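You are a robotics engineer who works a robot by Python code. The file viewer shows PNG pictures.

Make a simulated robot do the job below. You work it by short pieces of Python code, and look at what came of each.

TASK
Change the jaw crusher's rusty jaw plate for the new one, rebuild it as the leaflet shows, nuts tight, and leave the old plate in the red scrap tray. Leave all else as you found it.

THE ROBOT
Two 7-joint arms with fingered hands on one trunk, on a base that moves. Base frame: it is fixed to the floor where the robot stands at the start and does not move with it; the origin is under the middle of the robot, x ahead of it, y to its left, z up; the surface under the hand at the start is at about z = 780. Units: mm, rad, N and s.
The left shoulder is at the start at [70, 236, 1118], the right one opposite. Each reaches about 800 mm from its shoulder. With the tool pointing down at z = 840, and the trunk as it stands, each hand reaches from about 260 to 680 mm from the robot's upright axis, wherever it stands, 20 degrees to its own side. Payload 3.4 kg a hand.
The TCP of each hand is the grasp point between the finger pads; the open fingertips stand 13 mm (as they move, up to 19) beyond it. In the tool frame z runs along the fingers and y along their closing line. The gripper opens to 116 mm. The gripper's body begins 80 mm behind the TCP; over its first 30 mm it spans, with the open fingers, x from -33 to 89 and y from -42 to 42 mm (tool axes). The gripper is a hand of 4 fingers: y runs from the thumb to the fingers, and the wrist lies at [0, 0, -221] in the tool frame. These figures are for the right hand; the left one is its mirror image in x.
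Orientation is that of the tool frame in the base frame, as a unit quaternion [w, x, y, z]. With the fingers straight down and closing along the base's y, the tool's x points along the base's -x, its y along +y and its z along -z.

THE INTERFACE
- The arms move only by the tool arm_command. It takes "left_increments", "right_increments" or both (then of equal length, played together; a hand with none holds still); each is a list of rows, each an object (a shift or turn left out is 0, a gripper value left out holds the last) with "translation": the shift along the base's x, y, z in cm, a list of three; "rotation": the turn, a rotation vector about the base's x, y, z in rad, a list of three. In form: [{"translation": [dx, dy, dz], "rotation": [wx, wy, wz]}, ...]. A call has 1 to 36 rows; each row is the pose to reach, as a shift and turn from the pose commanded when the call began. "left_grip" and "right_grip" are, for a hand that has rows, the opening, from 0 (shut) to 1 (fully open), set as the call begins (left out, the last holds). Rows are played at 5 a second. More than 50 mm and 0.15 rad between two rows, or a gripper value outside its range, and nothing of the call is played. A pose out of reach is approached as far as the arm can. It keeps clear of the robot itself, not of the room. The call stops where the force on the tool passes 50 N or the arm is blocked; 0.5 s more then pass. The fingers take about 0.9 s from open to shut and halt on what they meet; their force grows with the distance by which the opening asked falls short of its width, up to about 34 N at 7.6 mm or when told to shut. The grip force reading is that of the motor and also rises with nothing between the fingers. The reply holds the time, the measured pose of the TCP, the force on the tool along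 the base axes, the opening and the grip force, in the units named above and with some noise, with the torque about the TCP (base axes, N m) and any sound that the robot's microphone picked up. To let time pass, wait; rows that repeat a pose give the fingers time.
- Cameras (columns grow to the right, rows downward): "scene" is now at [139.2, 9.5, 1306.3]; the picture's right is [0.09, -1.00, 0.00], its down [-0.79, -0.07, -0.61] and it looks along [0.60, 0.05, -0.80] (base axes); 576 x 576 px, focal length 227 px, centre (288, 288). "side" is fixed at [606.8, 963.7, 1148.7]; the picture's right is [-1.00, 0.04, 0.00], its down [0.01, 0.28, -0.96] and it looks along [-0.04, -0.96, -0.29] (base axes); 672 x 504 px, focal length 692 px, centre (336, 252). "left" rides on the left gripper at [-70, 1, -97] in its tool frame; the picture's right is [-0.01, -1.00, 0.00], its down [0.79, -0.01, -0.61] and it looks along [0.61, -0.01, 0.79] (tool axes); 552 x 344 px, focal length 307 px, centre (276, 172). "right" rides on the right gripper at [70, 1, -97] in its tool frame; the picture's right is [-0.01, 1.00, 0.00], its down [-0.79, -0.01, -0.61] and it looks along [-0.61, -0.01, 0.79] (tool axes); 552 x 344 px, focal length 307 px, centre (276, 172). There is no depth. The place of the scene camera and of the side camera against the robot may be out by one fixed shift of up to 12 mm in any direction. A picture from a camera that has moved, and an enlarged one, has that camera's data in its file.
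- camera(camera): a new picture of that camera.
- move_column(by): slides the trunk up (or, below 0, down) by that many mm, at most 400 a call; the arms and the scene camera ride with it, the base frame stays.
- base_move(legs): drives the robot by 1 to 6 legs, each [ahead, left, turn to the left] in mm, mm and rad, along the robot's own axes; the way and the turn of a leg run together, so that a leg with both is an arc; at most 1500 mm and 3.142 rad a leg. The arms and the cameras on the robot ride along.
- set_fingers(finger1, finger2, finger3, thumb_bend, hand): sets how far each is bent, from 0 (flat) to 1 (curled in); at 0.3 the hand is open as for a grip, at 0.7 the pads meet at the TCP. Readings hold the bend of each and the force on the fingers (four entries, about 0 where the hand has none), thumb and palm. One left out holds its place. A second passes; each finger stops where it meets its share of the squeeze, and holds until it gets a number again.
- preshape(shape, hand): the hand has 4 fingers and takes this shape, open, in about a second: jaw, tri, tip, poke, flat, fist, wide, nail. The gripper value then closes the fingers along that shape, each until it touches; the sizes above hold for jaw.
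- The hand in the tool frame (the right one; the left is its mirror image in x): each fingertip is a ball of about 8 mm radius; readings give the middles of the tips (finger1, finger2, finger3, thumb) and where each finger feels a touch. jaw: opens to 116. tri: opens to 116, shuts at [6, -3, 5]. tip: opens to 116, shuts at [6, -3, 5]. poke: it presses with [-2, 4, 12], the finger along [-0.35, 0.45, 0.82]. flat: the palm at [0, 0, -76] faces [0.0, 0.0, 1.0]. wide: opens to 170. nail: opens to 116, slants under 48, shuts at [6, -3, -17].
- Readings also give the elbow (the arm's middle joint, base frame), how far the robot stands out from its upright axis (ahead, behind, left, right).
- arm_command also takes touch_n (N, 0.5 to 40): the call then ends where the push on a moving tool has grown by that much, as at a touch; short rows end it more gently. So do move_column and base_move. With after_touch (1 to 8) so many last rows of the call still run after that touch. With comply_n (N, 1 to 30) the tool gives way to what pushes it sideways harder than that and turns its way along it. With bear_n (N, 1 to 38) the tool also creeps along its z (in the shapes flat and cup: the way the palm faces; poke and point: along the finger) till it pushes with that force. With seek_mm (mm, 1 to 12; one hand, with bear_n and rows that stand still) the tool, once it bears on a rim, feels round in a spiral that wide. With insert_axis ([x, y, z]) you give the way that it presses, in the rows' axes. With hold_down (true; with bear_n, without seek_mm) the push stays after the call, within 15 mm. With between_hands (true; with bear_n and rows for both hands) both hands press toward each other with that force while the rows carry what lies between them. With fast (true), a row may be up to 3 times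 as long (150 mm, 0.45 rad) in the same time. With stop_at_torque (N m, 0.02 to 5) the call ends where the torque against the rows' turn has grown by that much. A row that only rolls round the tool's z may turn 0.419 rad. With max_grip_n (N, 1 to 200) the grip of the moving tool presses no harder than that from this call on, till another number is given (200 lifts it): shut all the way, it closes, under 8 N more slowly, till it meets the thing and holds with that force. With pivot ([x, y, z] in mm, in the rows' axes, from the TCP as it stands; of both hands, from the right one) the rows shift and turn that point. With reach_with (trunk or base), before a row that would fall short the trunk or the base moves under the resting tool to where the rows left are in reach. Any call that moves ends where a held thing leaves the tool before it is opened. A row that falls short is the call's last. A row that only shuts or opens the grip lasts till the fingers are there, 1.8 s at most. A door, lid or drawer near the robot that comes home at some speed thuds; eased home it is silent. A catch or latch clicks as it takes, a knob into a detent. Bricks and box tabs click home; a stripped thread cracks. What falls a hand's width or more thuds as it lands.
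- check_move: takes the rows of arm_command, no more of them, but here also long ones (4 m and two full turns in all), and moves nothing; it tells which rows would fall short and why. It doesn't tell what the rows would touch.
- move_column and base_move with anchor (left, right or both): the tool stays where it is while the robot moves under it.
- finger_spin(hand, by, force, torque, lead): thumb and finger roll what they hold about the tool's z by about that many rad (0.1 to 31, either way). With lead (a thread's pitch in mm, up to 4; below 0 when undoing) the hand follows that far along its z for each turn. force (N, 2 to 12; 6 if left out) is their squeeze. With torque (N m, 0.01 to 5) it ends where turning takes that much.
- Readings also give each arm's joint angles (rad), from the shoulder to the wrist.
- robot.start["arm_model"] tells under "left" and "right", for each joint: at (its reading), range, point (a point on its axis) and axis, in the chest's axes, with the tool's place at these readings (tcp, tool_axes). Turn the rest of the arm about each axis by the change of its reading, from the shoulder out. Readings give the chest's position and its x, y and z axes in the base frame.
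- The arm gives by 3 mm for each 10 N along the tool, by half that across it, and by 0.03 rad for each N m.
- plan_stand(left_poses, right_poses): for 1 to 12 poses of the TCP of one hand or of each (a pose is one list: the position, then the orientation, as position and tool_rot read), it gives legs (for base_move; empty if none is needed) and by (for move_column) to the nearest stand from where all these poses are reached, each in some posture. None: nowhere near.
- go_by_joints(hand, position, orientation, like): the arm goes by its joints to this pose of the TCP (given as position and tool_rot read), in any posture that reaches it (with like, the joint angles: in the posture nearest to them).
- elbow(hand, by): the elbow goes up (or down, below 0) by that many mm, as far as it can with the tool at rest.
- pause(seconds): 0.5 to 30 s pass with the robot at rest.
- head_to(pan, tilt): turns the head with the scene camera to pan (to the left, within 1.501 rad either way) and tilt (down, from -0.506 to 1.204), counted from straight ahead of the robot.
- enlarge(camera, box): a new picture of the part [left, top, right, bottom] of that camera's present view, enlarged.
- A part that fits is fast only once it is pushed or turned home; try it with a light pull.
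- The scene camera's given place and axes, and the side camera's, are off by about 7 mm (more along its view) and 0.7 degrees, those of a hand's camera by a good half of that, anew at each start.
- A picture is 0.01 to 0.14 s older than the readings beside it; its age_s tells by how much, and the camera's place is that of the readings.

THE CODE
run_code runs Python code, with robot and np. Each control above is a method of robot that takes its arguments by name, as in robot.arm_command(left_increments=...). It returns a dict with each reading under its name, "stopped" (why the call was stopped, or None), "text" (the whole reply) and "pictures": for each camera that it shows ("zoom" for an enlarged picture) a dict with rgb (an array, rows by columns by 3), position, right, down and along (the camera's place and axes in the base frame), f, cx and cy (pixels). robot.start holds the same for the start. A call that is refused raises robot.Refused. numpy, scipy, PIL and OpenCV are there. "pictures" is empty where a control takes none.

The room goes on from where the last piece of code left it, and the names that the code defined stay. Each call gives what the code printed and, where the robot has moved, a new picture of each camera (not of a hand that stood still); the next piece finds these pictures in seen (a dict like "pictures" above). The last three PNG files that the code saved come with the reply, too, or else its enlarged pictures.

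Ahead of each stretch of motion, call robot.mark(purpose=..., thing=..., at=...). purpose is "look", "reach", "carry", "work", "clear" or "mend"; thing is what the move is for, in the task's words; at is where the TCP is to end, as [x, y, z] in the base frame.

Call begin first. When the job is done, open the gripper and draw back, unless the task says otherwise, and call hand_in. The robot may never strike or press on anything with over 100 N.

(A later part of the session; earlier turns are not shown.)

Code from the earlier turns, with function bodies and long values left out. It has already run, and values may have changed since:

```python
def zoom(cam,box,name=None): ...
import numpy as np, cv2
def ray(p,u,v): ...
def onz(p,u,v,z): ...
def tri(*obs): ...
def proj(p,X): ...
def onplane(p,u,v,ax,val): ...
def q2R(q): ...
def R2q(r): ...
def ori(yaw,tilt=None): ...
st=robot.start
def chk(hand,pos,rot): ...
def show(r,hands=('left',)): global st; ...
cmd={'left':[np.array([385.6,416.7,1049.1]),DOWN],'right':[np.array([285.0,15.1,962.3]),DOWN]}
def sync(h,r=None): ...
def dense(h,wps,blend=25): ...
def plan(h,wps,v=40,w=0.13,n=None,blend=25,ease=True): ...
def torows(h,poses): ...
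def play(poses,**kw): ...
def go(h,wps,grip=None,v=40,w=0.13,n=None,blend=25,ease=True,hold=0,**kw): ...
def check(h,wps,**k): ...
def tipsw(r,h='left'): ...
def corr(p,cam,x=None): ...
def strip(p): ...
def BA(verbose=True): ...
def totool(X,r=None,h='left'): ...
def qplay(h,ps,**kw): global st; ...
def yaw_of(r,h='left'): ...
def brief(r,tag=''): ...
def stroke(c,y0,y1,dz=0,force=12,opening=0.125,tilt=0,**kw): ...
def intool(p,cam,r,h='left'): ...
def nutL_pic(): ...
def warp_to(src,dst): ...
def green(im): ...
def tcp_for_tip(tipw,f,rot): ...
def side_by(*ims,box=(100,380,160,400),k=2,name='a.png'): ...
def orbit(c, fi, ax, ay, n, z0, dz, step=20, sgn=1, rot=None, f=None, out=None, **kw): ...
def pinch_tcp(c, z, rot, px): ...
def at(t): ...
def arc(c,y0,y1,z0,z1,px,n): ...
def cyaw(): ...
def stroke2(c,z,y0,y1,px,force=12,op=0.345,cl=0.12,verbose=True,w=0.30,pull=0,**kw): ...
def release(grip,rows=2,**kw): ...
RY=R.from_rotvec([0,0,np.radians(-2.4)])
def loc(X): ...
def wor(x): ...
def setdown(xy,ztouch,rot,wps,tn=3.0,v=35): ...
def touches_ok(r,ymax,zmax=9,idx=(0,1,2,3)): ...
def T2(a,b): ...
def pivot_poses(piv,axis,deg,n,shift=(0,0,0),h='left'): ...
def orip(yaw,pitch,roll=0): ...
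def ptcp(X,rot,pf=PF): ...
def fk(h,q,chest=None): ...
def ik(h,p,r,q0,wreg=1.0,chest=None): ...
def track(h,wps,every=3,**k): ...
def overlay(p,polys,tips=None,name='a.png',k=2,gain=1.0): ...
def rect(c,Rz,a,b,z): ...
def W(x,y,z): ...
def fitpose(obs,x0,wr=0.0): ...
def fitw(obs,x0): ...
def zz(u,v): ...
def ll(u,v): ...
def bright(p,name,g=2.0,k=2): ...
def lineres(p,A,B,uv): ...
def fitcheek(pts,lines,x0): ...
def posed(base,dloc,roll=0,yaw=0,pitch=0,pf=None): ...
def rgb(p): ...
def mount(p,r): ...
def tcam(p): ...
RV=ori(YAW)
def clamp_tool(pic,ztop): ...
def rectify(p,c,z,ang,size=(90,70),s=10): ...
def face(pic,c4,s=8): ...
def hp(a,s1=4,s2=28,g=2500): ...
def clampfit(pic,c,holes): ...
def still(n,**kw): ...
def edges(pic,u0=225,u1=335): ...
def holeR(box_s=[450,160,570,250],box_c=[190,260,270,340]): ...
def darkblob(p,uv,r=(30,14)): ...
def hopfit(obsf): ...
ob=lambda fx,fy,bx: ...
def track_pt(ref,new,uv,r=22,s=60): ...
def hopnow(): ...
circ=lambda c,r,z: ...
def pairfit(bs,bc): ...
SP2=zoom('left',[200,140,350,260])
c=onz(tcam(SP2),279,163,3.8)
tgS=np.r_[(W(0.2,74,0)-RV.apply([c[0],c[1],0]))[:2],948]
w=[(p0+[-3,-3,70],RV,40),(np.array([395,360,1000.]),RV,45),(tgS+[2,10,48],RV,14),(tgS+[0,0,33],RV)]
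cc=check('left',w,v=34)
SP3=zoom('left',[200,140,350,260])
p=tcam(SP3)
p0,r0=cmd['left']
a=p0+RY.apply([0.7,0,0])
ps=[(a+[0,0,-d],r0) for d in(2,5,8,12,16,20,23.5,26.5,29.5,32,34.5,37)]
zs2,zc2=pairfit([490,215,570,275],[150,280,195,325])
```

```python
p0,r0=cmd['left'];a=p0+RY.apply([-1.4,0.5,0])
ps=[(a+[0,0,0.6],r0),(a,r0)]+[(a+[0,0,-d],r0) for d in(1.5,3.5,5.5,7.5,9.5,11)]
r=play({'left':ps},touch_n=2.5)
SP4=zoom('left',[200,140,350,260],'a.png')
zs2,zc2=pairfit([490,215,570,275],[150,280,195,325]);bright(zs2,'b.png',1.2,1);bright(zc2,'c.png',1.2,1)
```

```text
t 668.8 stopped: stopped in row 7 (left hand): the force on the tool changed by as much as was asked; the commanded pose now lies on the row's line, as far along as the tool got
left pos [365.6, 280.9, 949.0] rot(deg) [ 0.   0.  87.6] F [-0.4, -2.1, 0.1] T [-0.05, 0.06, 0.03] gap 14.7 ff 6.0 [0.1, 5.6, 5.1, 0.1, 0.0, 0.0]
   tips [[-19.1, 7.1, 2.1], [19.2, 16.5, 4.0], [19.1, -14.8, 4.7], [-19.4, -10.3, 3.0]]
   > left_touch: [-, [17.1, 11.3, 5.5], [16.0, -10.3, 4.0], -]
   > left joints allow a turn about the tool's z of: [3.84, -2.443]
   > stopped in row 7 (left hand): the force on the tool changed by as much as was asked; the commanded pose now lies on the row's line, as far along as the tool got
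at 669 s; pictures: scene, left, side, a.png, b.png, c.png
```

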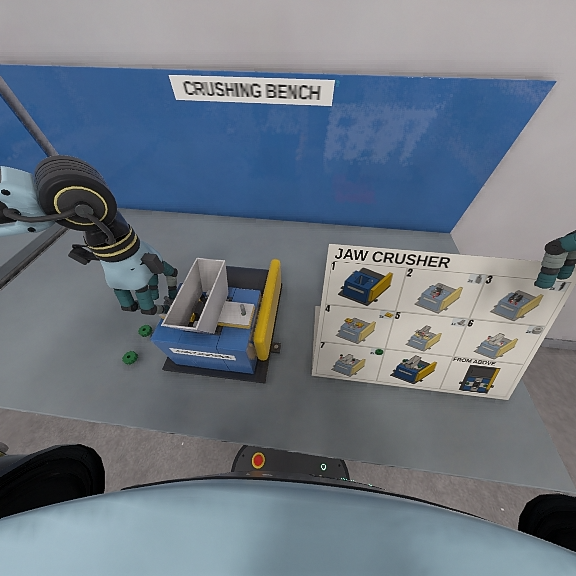

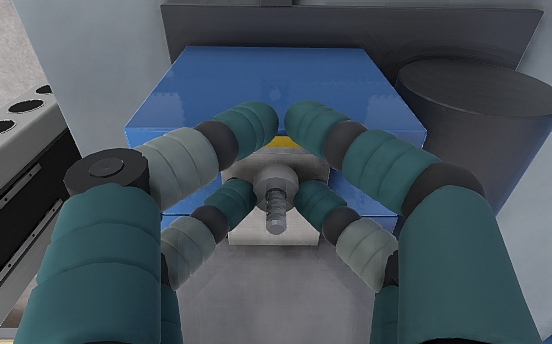

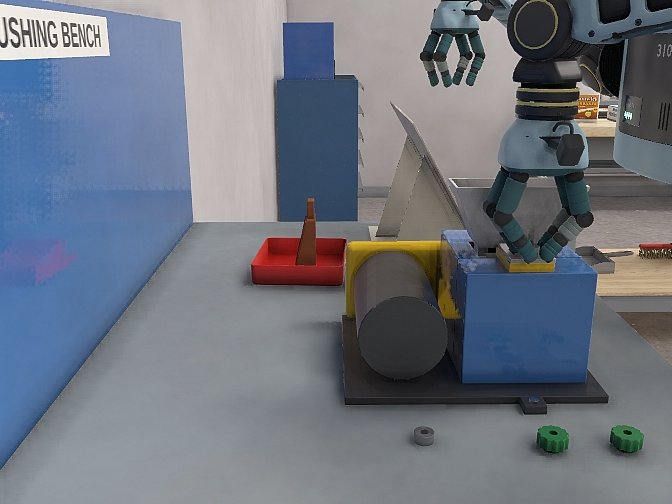

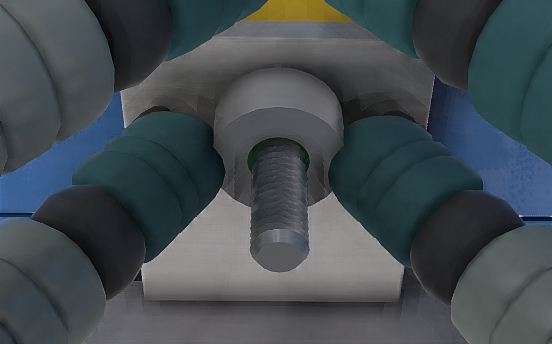

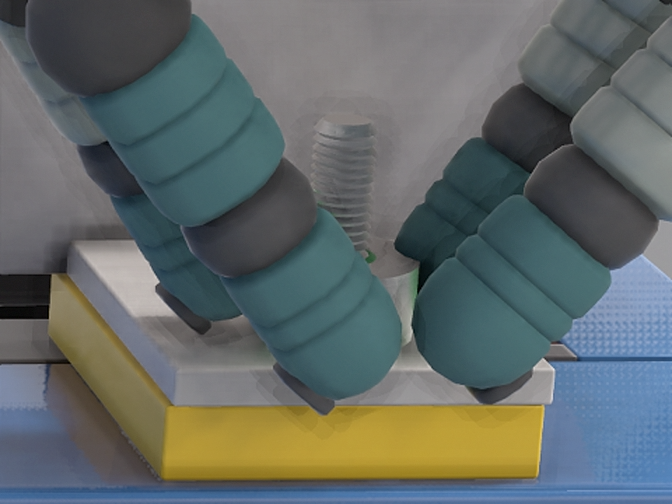

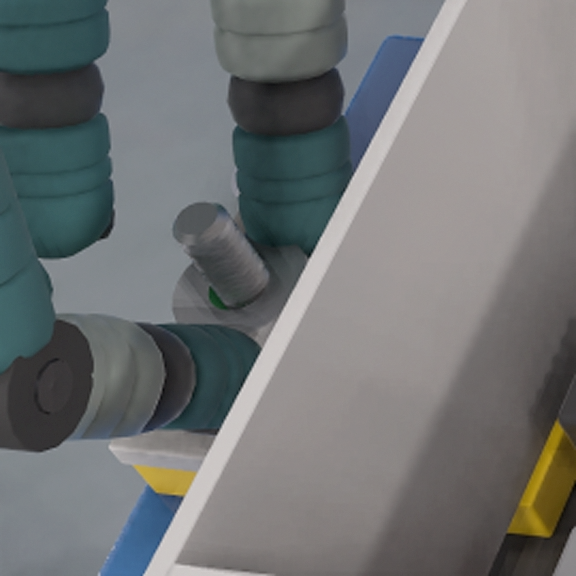

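```python
robot.mark(purpose='clear',thing='left spacer',at=[368,285,990])
p0,r0=cmd['left']
r=qplay('left',[(p0+[0,0,0.6],r0)]*2,left_grip=0.225);brief(r)
if max(r['left_finger forces'])>1.5: r=release(0.225,1)
zs3=corr(zoom('side',[340,280,480,460]),'side');bright(zs3,'a.png',1.2,2)
zc3=corr(zoom('scene',[150,255,220,325]),'scene');bright(zc3,'b.png',1.2,2)
```

```text
t 670.5 [364.3 281.2 949.6] yaw 87.6 F [-1.0, 0.8, 0.1] T [0.02, -0.02, -0.01] gap 26.2 [0.0, 0.1, 0.1, 0.1, 0.0, 0.0]
at 671 s; pictures: scene, left, side, a.png, b.png
```

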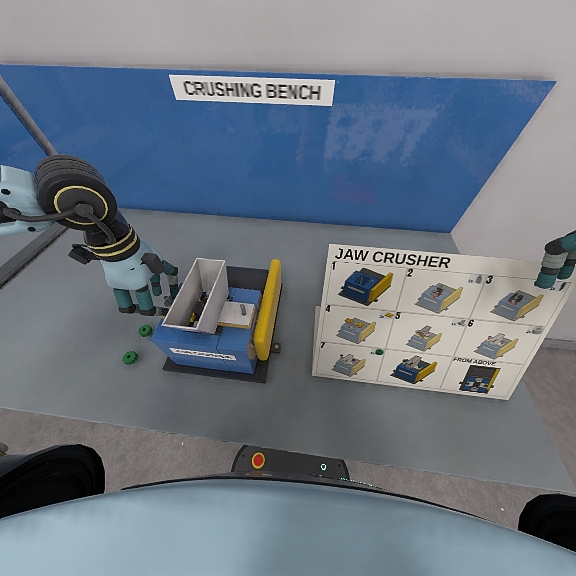

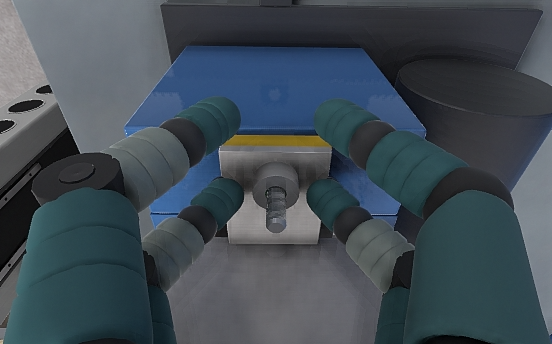

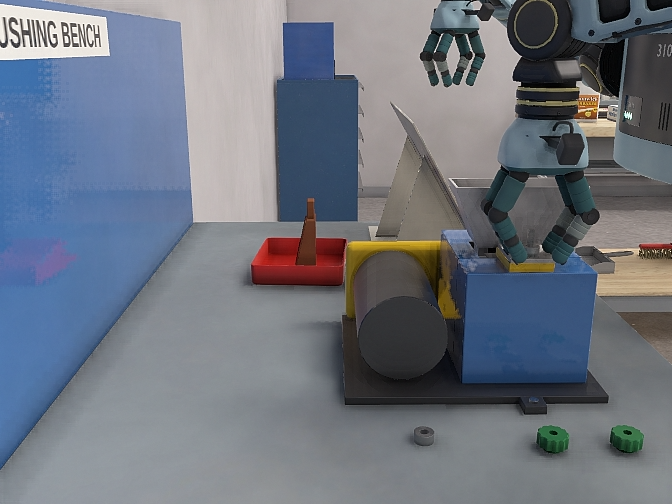

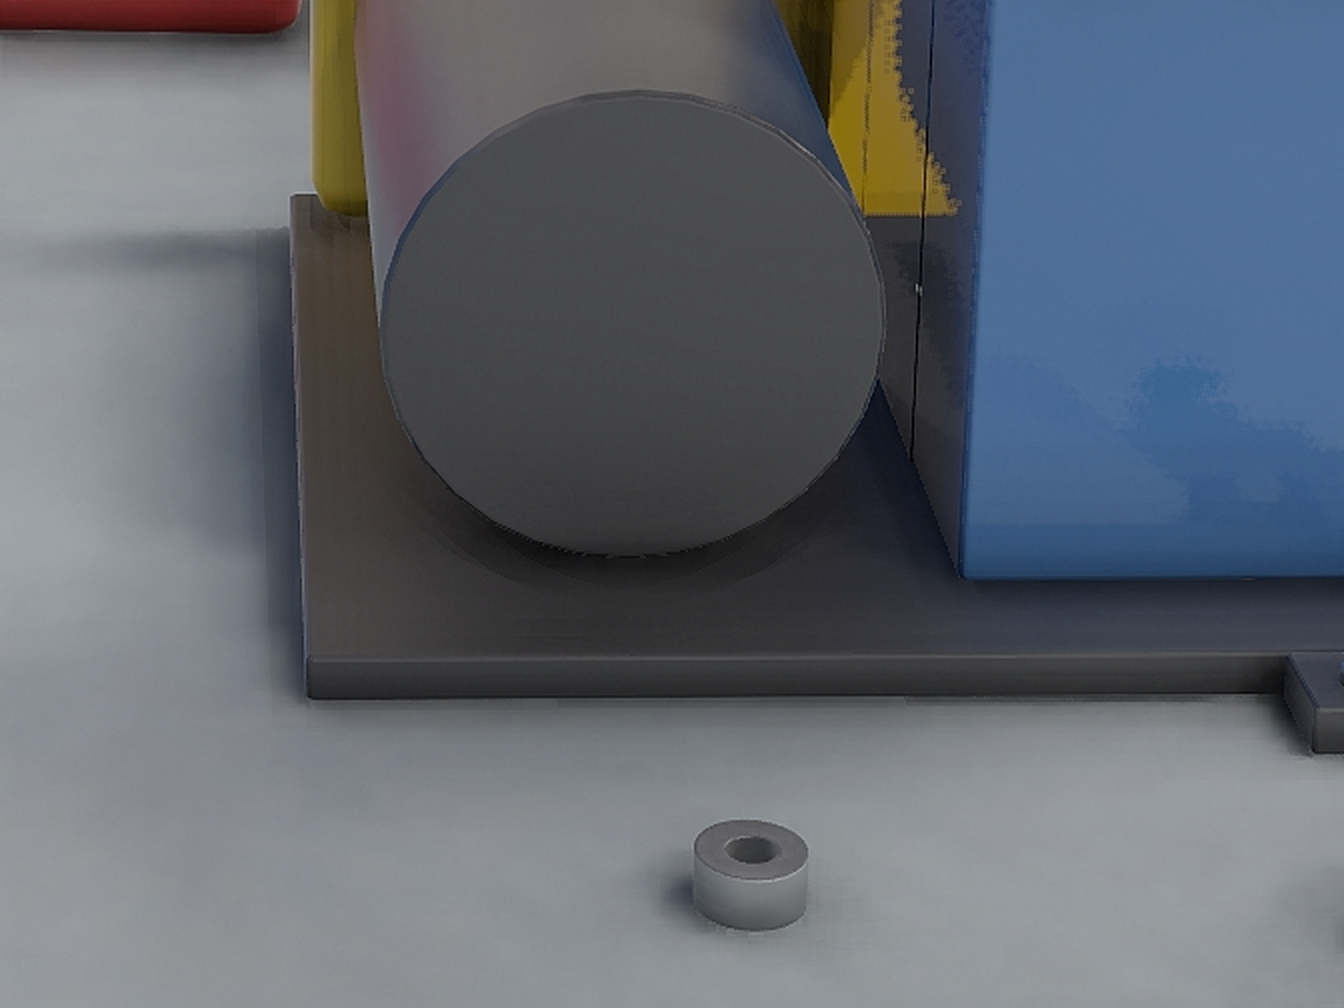

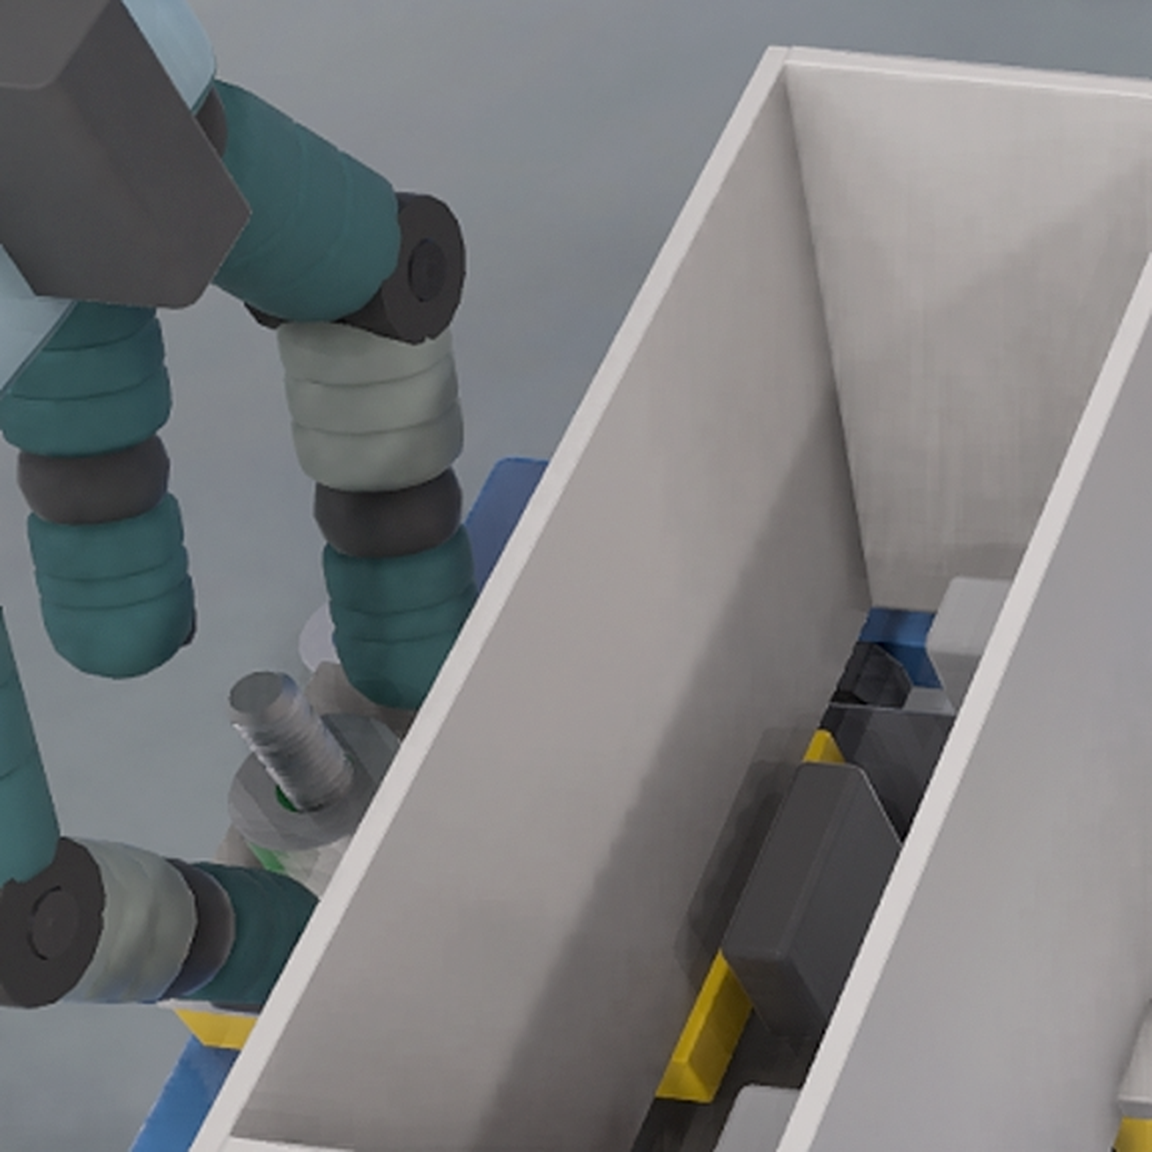

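```python
sp=onz(zs3,*zz(751,850),789.7);print('spacer',sp)
mb=onz(zs3,*zz(630,557),790);print('motor end',mb,onplane(zs3,*zz(635,92),1,mb[1]),'base edge',onz(zs3,*zz(750,696),780),'frame corner',onz(zs3,*zz(962,577),790))
gS=pinch_tcp(sp,0,RV,-19);gS[2]=794.5;print(gS)
p0,r0=cmd['left']
w=[(p0+[0,0,36],RV,12),(np.array([400,335,992.]),RV,40),(gS+[-8,12,130],RV,50),(gS+[0,0,14],RV)]
cc=check('left',w+[(gS,RV)],v=36);print(cc)
if 'every row' in cc and mb[1]<285:
    robot.mark(purpose='reach',thing='right spacer',at=[float(x) for x in gS])
    r=go('left',w,v=36)
    SP0=zoom('left',[190,40,370,180],'c.png');zs2,zc2=pairfit([375,390,475,465],[145,270,195,320])
    overlay(zs2,[circ(sp,10,sp[2])],tipsw(st),'a.png',gain=1.3);overlay(zc2,[circ(sp,10,sp[2])],tipsw(st),'b.png',gain=1.3)
```

```text
spacer [492.2 376.5 789.7]
motor end [498.1 266.4 790. ] [499.7 266.4 889.4] base edge [480.1 305.6 780. ] frame corner [433.4 278.2 790. ]
[491.4 357.5 794.5]
every row is in reach
left fingertips at the last pose, as now bent (base frame): [[471.0, 377.0, 789.0], [469.0, 339.0, 789.0], [511.0, 338.0, 789.0], [513.0, 376.0, 790.0]]
t 673.2 stopped: None
left pos [491.4, 358.8, 807.7] rot(deg) [ 0.1  0.  87.6] F [-0.6, -0.3, 0.0] T [-0.03, -0.02, -0.01] gap 26.2 ff 0.0 [0.1, 0.0, 0.1, 0.0, 0.0, 0.0]
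   tips [[-19.0, 20.8, 4.9], [18.8, 21.1, 5.3], [18.6, -20.7, 5.4], [-18.9, -20.9, 4.0]]
   > left joints allow a turn about the tool's z of: [3.316, -2.793]
at 673 s; pictures: scene, left, side, c.png, a.png, b.png
```

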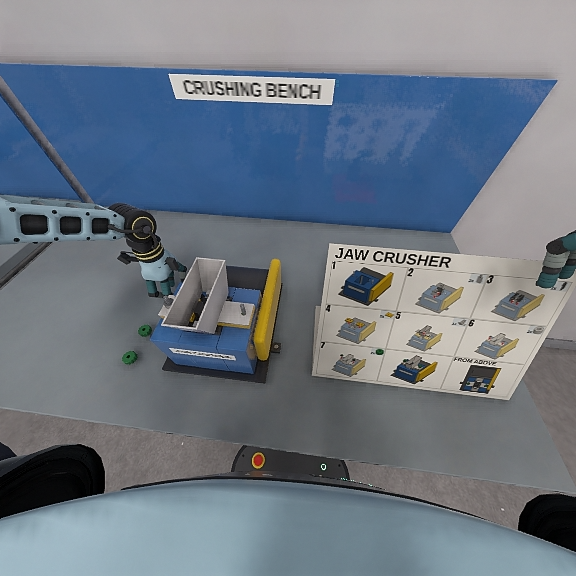

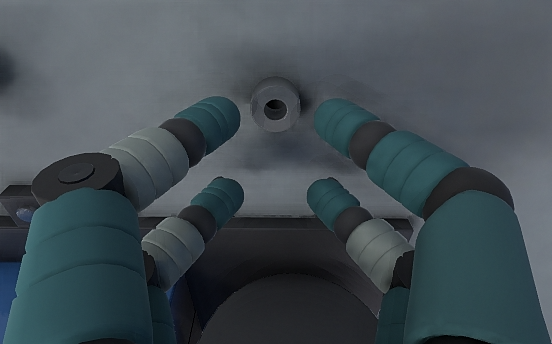

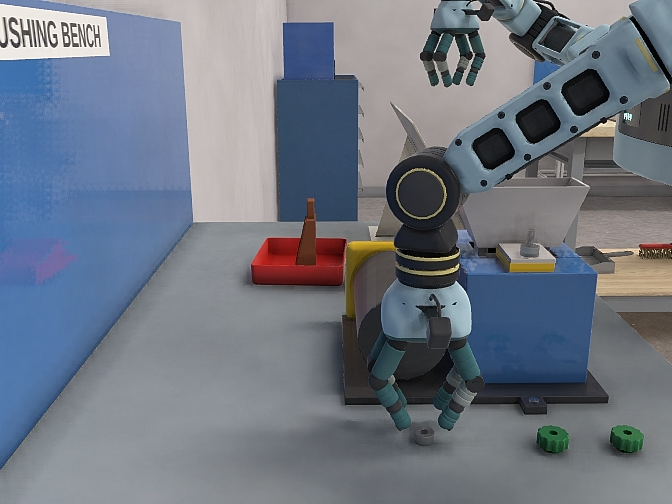

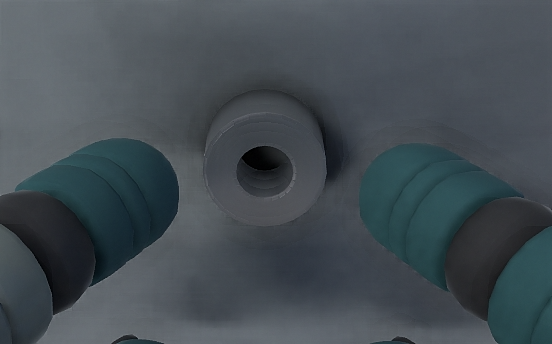

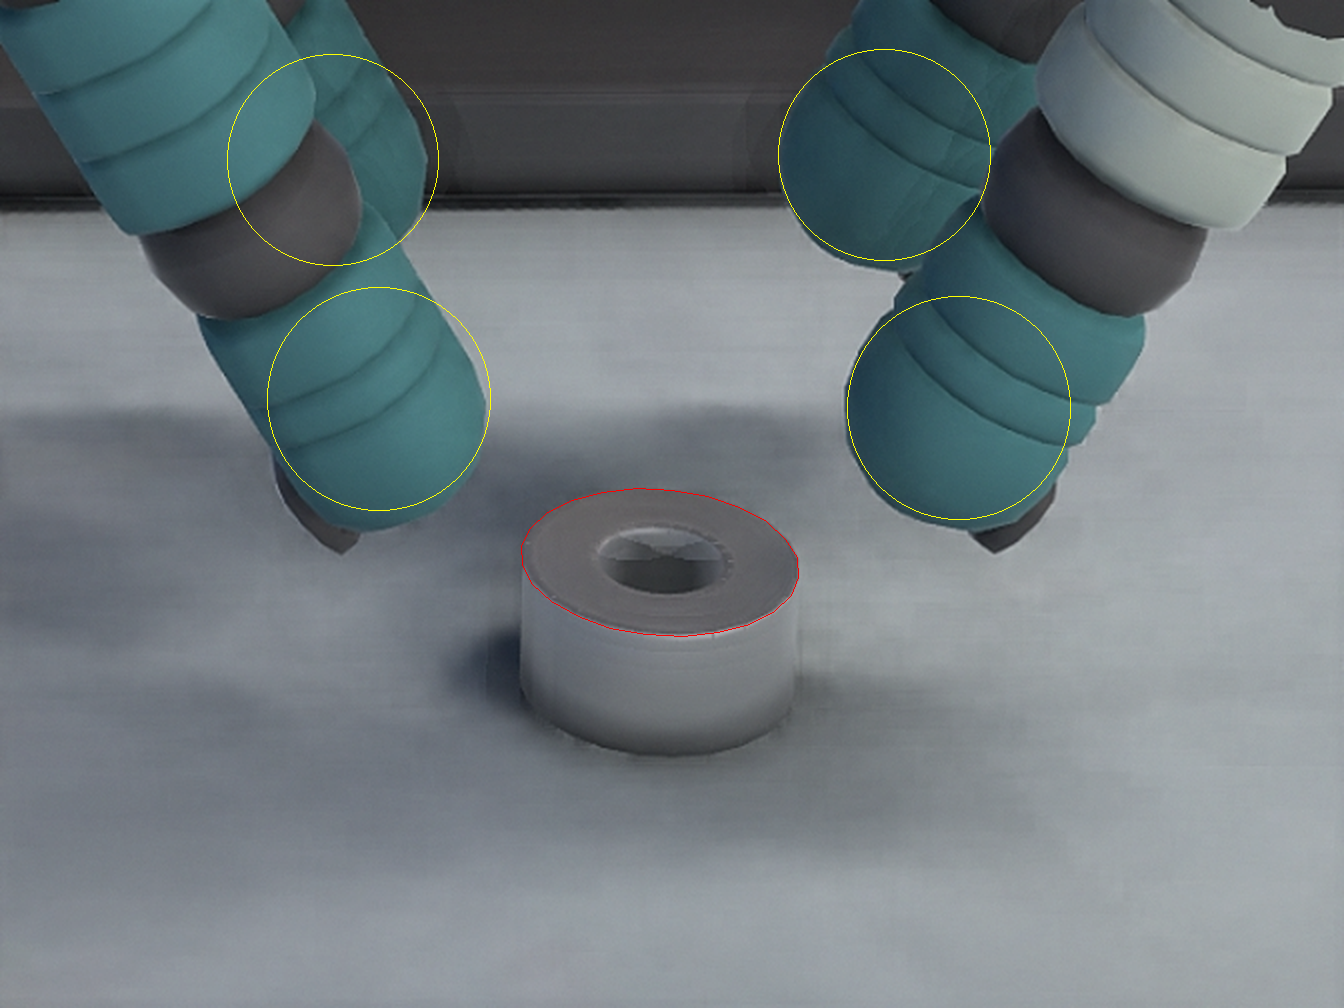

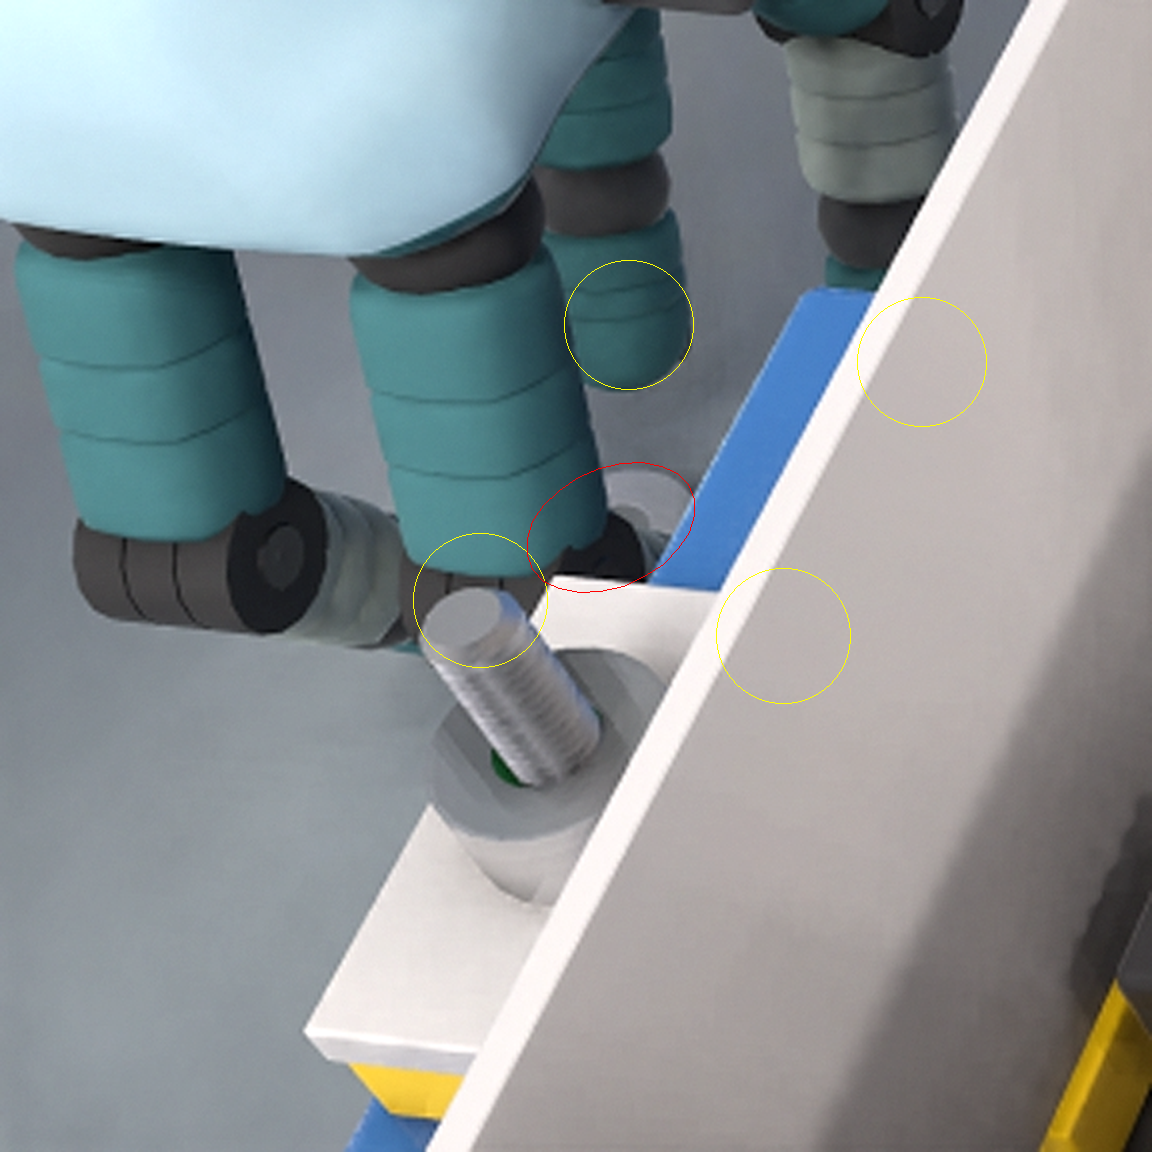

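```python
zt=st['left_position'][2]-0.7-789.7;c=onz(tcam(SP0),266,171,zt);print(c)
p0,r0=cmd['left'];t=p0+r0.apply([c[0]+19,c[1]-0.3,0]);t[2]=p0[2]-(zt-6.5);print(t)
r=go('left',[(t+[0,0,5],r0,2),(t,r0)],v=6)
r=still(4,bear_n=5)
SP1=zoom('left',[200,60,350,180],'c.png');zs2,zc2=pairfit([375,390,475,465],[145,270,195,320]);bright(zs2,'a.png',1.3,2);bright(zc2,'b.png',1.3,1)
```

```text
[-17.2   1.3  17.3]
[490.3 355.7 797.7]
t 674.4 stopped: None
left pos [488.9, 357.1, 796.3] rot(deg) [ 0.   0.  87.6] F [0.4, 0.5, 0.8] T [-0.02, -0.03, 0.05] gap 26.2 ff 0.0 [0.1, 0.1, 0.1, 0.1, 0.1, 0.0]
   tips [[-19.0, 20.8, 4.9], [18.8, 21.1, 5.3], [18.6, -20.7, 5.4], [-18.9, -20.9, 4.0]]
   > left joints allow a turn about the tool's z of: [3.316, -2.793]
t 675.3 stopped: None
left pos [489.7, 357.2, 793.8] rot(deg) [-0.1 -0.1 87.6] F [0.5, 1.8, 4.2] T [-0.07, -0.01, -0.02] gap 26.6 ff 0.0 [0.2, 2.0, 2.9, 0.0, 0.0, 0.1]
   tips [[-19.0, 20.8, 4.9], [18.8, 21.1, 5.3], [18.6, -20.7, 5.4], [-18.9, -20.9, 4.0]]
   > left_mean force: [0.09, 0.13, 1.29]
   > left_touch: [-, [18.8, 22.7, 14.4], [20.0, -23.1, 13.8], -]
   > right_mean force: [0.15, -0.1, -0.19]
   > left joints allow a turn about the tool's z of: [3.316, -2.793]
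at 675 s; pictures: scene, left, side, c.png, a.png, b.png
```

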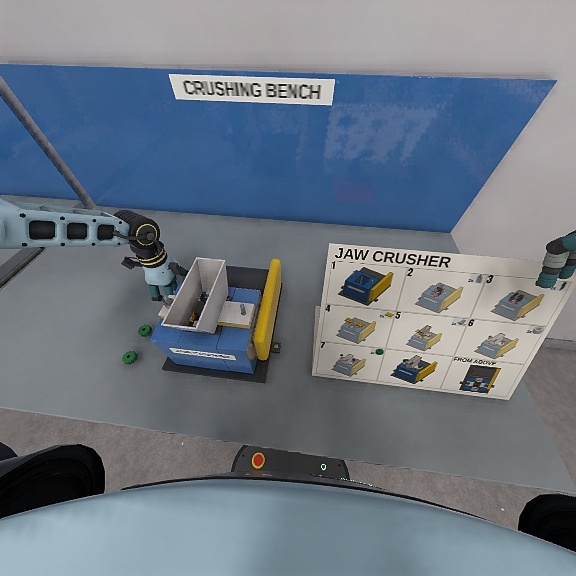

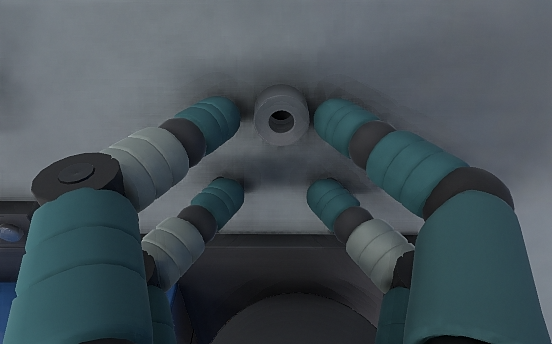

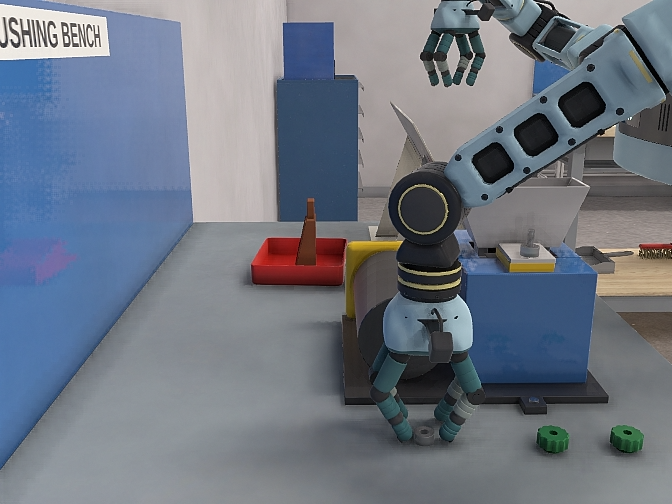

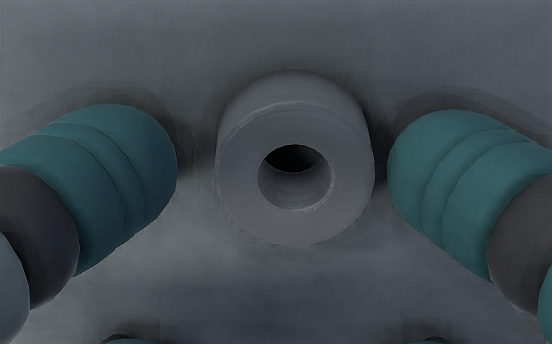

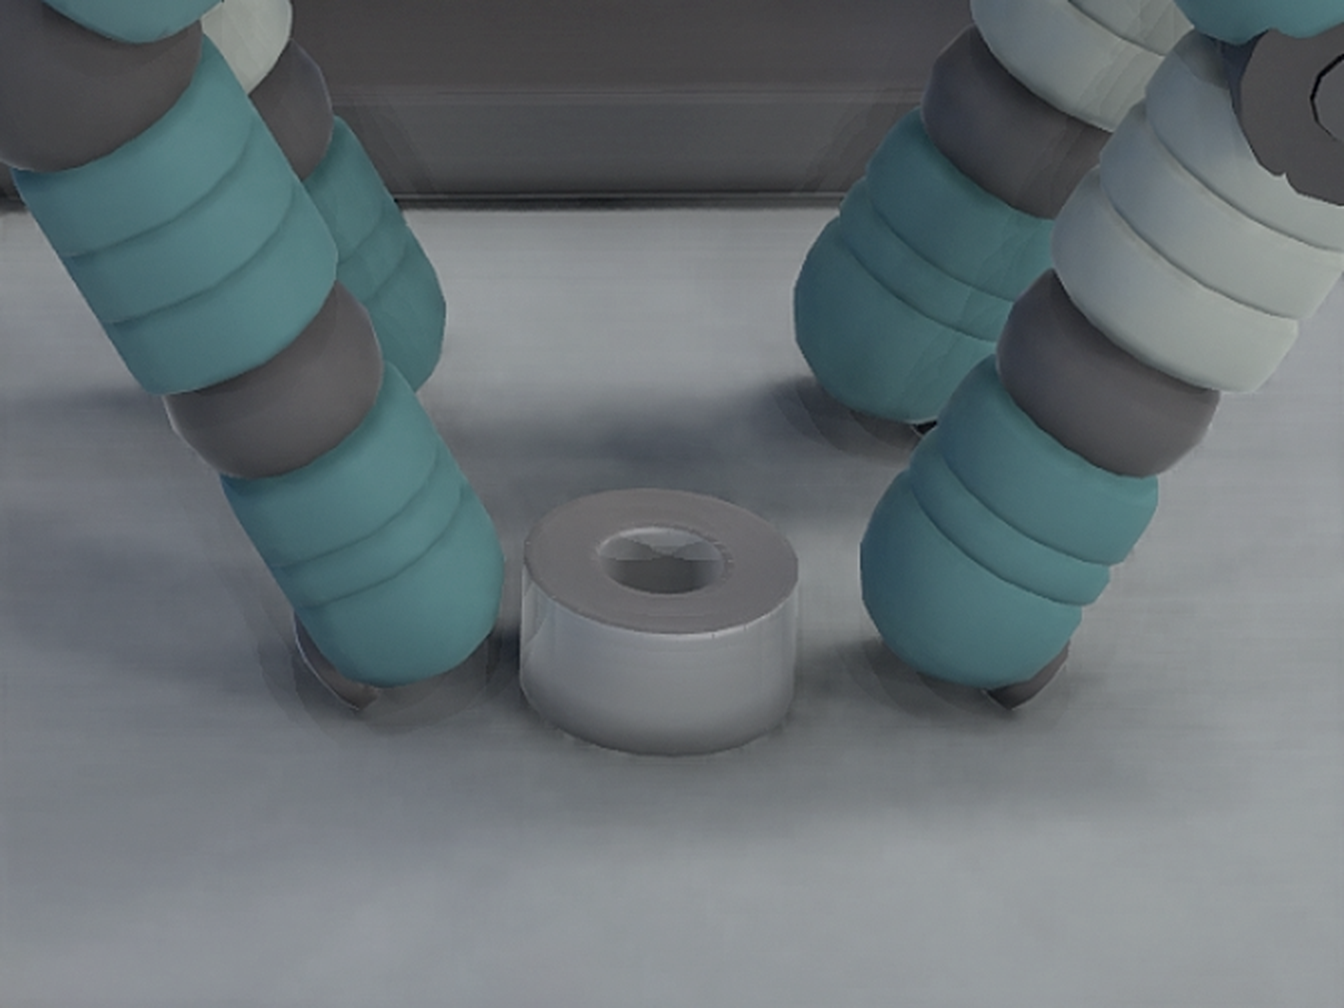

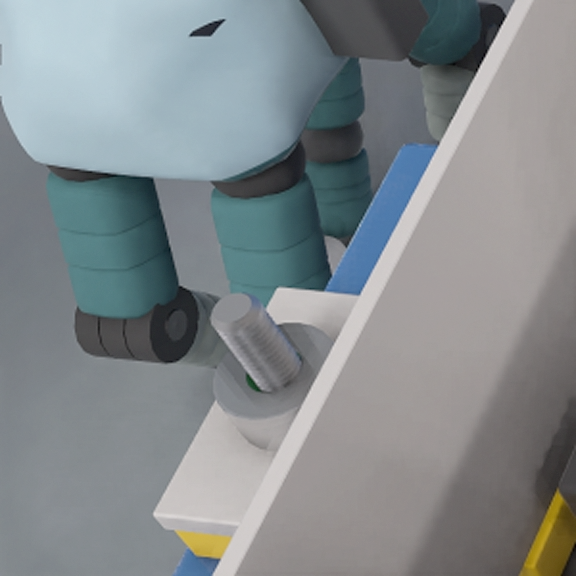

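```python
import inspect
print(cmd)
p=zoom('left',[140,0,412,260],'a.png')
p2=zoom('side',[400,380,672,504],'b.png')
```

```text
{'left': [array([489.7, 357.2, 793.8]), Rotation.from_matrix(array([[-0., -1.,  0.],
                            [-1.,  0., -0.],
                            [-0., -0., -1.]]))], 'right': [array([ 330., -330., 1095.]), Rotation.from_matrix(array([[-0.5,  0.9,  0. ],
                            [ 0.9,  0.5,  0. ],
                            [ 0. ,  0. , -1. ]]))]}
at 675 s; pictures: a.png, b.png
```

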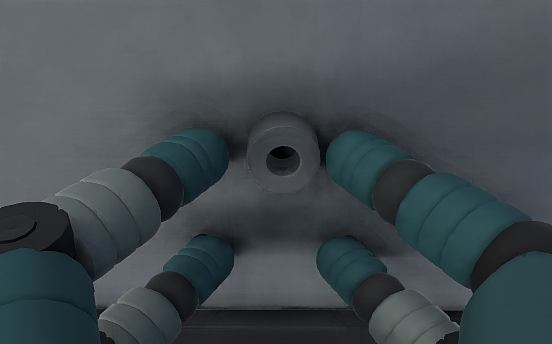

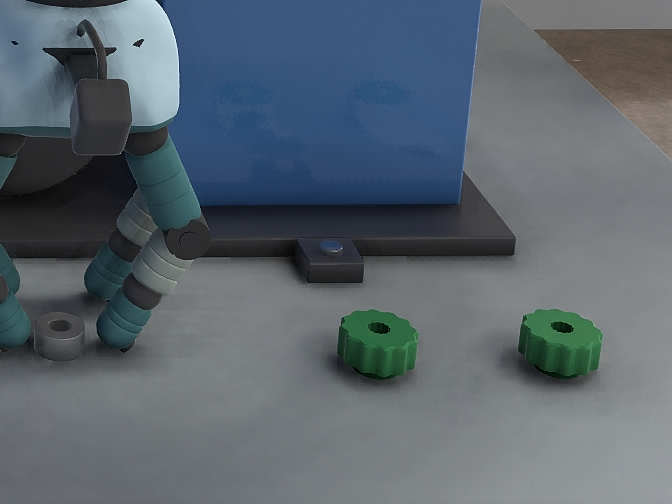

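```python
robot.mark(purpose='reach',thing='right spacer',at=[490.5,357.2,793.8])
p0,r0=cmd['left']
r=play({'left':[(p0+[0.8,0,0],r0)]*4},bear_n=4,left_grip=0.05,max_grip_n=6)
H0=zoom('left',[200,60,350,180],'a.png')
p2=zoom('side',[390,420,490,495],'b.png')
```

```text
t 676.6 stopped: None
left pos [490.0, 357.2, 793.7] rot(deg) [ 0.3  0.  87.7] F [-1.1, 0.5, 3.7] T [0.04, 0.04, 0.03] gap 12.9 ff 6.0 [8.8, 0.1, 0.0, 0.1, 6.4, 0.0]
   tips [[-18.3, 17.3, 4.6], [18.5, 5.1, 1.5], [19.8, -7.8, 2.0], [-18.8, -14.7, 5.0]]
   > left_mean force: [-1.0, -0.38, 3.26]
   > left_touch: [[-17.9, 12.6, 7.5], -, -, [-17.5, -8.6, 5.3]]
   > right_mean force: [-0.23, 0.14, -0.11]
   > left joints allow a turn about the tool's z of: [3.316, -2.793]
at 677 s; pictures: scene, left, side, a.png, b.png
```

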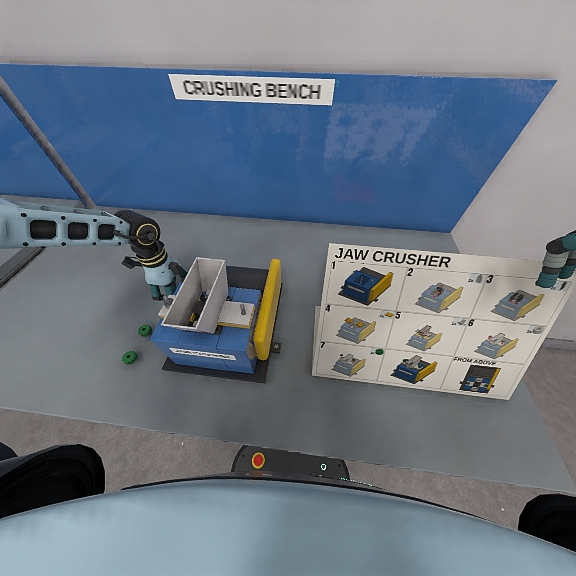

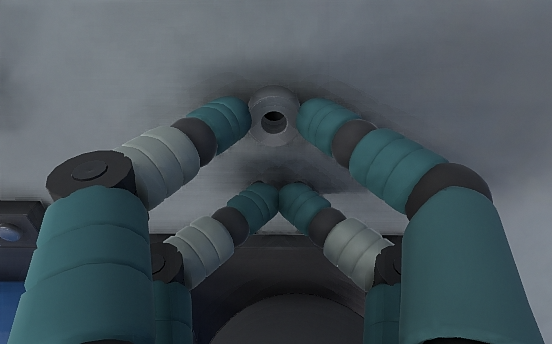

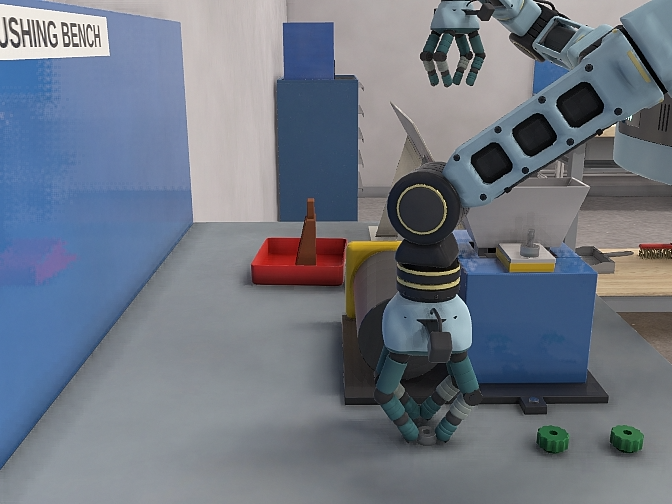

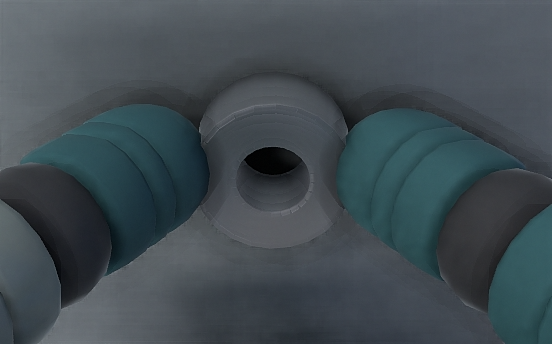

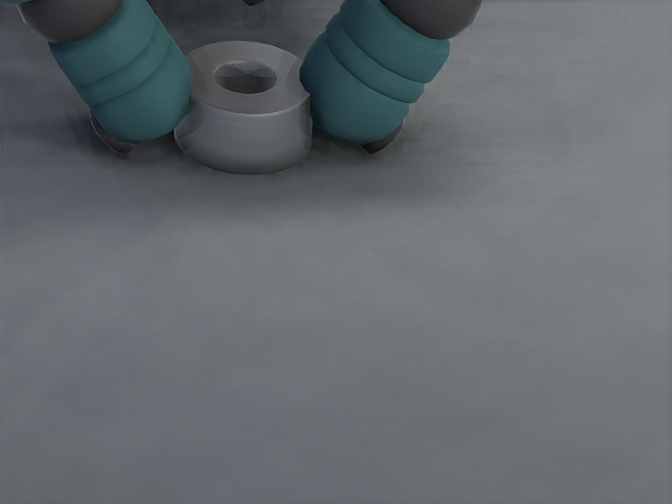

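```python
robot.mark(purpose='carry',thing='right spacer',at=[*(W(0.2,-74,0)[:2]+np.array([0,0])),949])
p0,r0=cmd['left']
r=play({'left':[(p0+[0,0,4],r0),(p0+[0,0,10],r0),(p0+[0,0,16],r0)]})
H1=zoom('left',[200,60,350,180],'a.png')
p2=zoom('side',[380,390,480,465],'b.png')
print(track_pt(H0,H1,(273,180),r=45,s=40))
```

```text
t 677.7 stopped: None
left pos [490.3, 356.6, 806.5] rot(deg) [ 0.1  0.  87.7] F [-0.5, -0.3, -0.9] T [0.01, -0.03, -0.01] gap 13.4 ff 2.7 [3.7, 0.0, 0.0, 0.0, 3.5, 0.0]
   tips [[-18.3, 17.3, 4.6], [18.6, 7.9, 1.7], [18.7, -10.9, 2.8], [-19.0, -14.9, 5.3]]
   > left_touch: [[-18.2, 11.1, 4.7], -, -, [-18.3, -9.4, 5.3]]
   > left joints allow a turn about the tool's z of: [3.316, -2.793]
(array([272.7, 149.4]), np.float32(0.41622552))
at 678 s; pictures: scene, left, side, a.png, b.png
```

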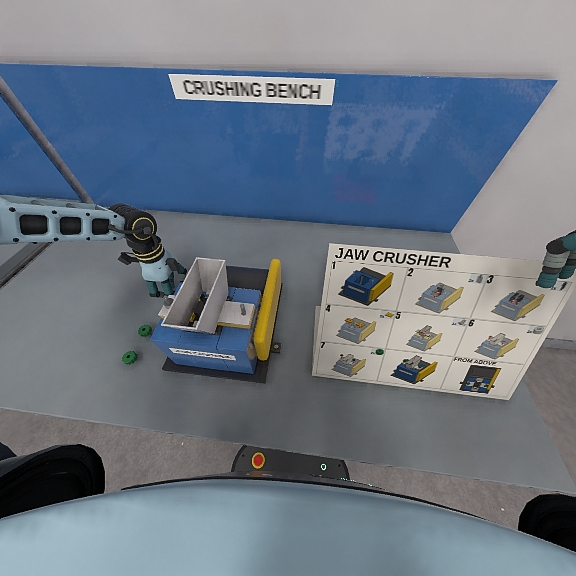

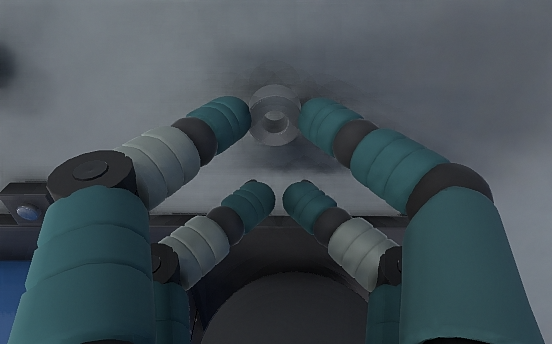

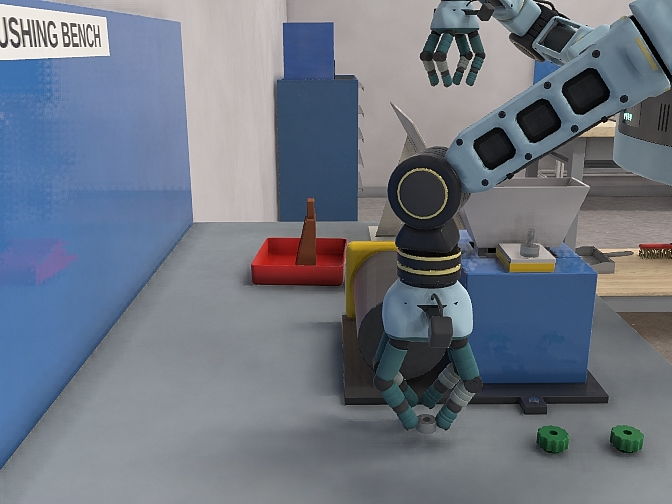

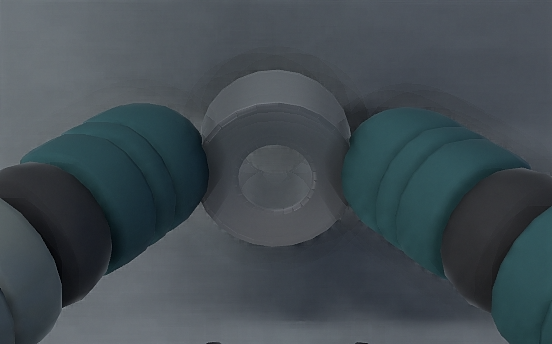

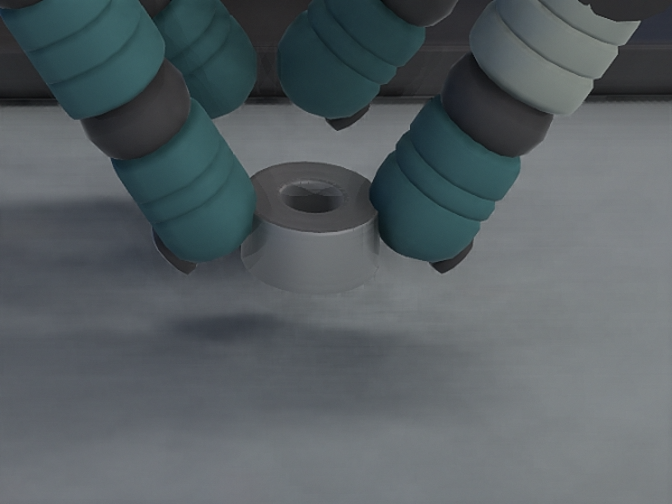

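```python
hs=onz(tcam(H1),277,176,3.8);print('hole in tool',hs)
STR=W(0.2,-74,0);print(STR)
off=RV.apply([hs[0],hs[1],0])
T=np.array([STR[0]-off[0],STR[1]-off[1],0.]);print(T)
robot.mark(purpose='carry',thing='right spacer',at=[T[0],T[1],949])
wps=[(np.array([488,352,910.]),RV,40),(np.array([435,265,1042.]),RV,50),(np.array([T[0],T[1]+2,1040.]),RV,30),(np.array([T[0],T[1],983.]),RV,0)]
r=go('left',wps,v=32)
H2=zoom('left',[200,60,350,180],'a.png')
zc=zoom('scene',[205,270,275,340],'b.png')
```

```text
hole in tool [-19.4   1.6   3.8]
[358.1 116.7   0. ]
[358.9  97.2   0. ]
t 681.7 stopped: None
left pos [360.3, 94.3, 981.3] rot(deg) [ 0.3 -0.1 87.7] F [0.6, -0.4, -1.1] T [-0.01, -0.01, 0.03] gap 12.4 ff 3.0 [4.3, 0.1, 0.1, 0.1, 3.9, 0.0]
   tips [[-18.3, 17.3, 4.6], [19.1, 7.3, 2.4], [19.1, -9.6, 2.6], [-19.0, -14.9, 5.3]]
   > left_touch: [[-18.0, 11.4, 4.5], -, -, [-17.0, -8.5, 5.3]]
   > left joints allow a turn about the tool's z of: [4.363, -1.745]
at 682 s; pictures: scene, left, side, a.png, b.png
```

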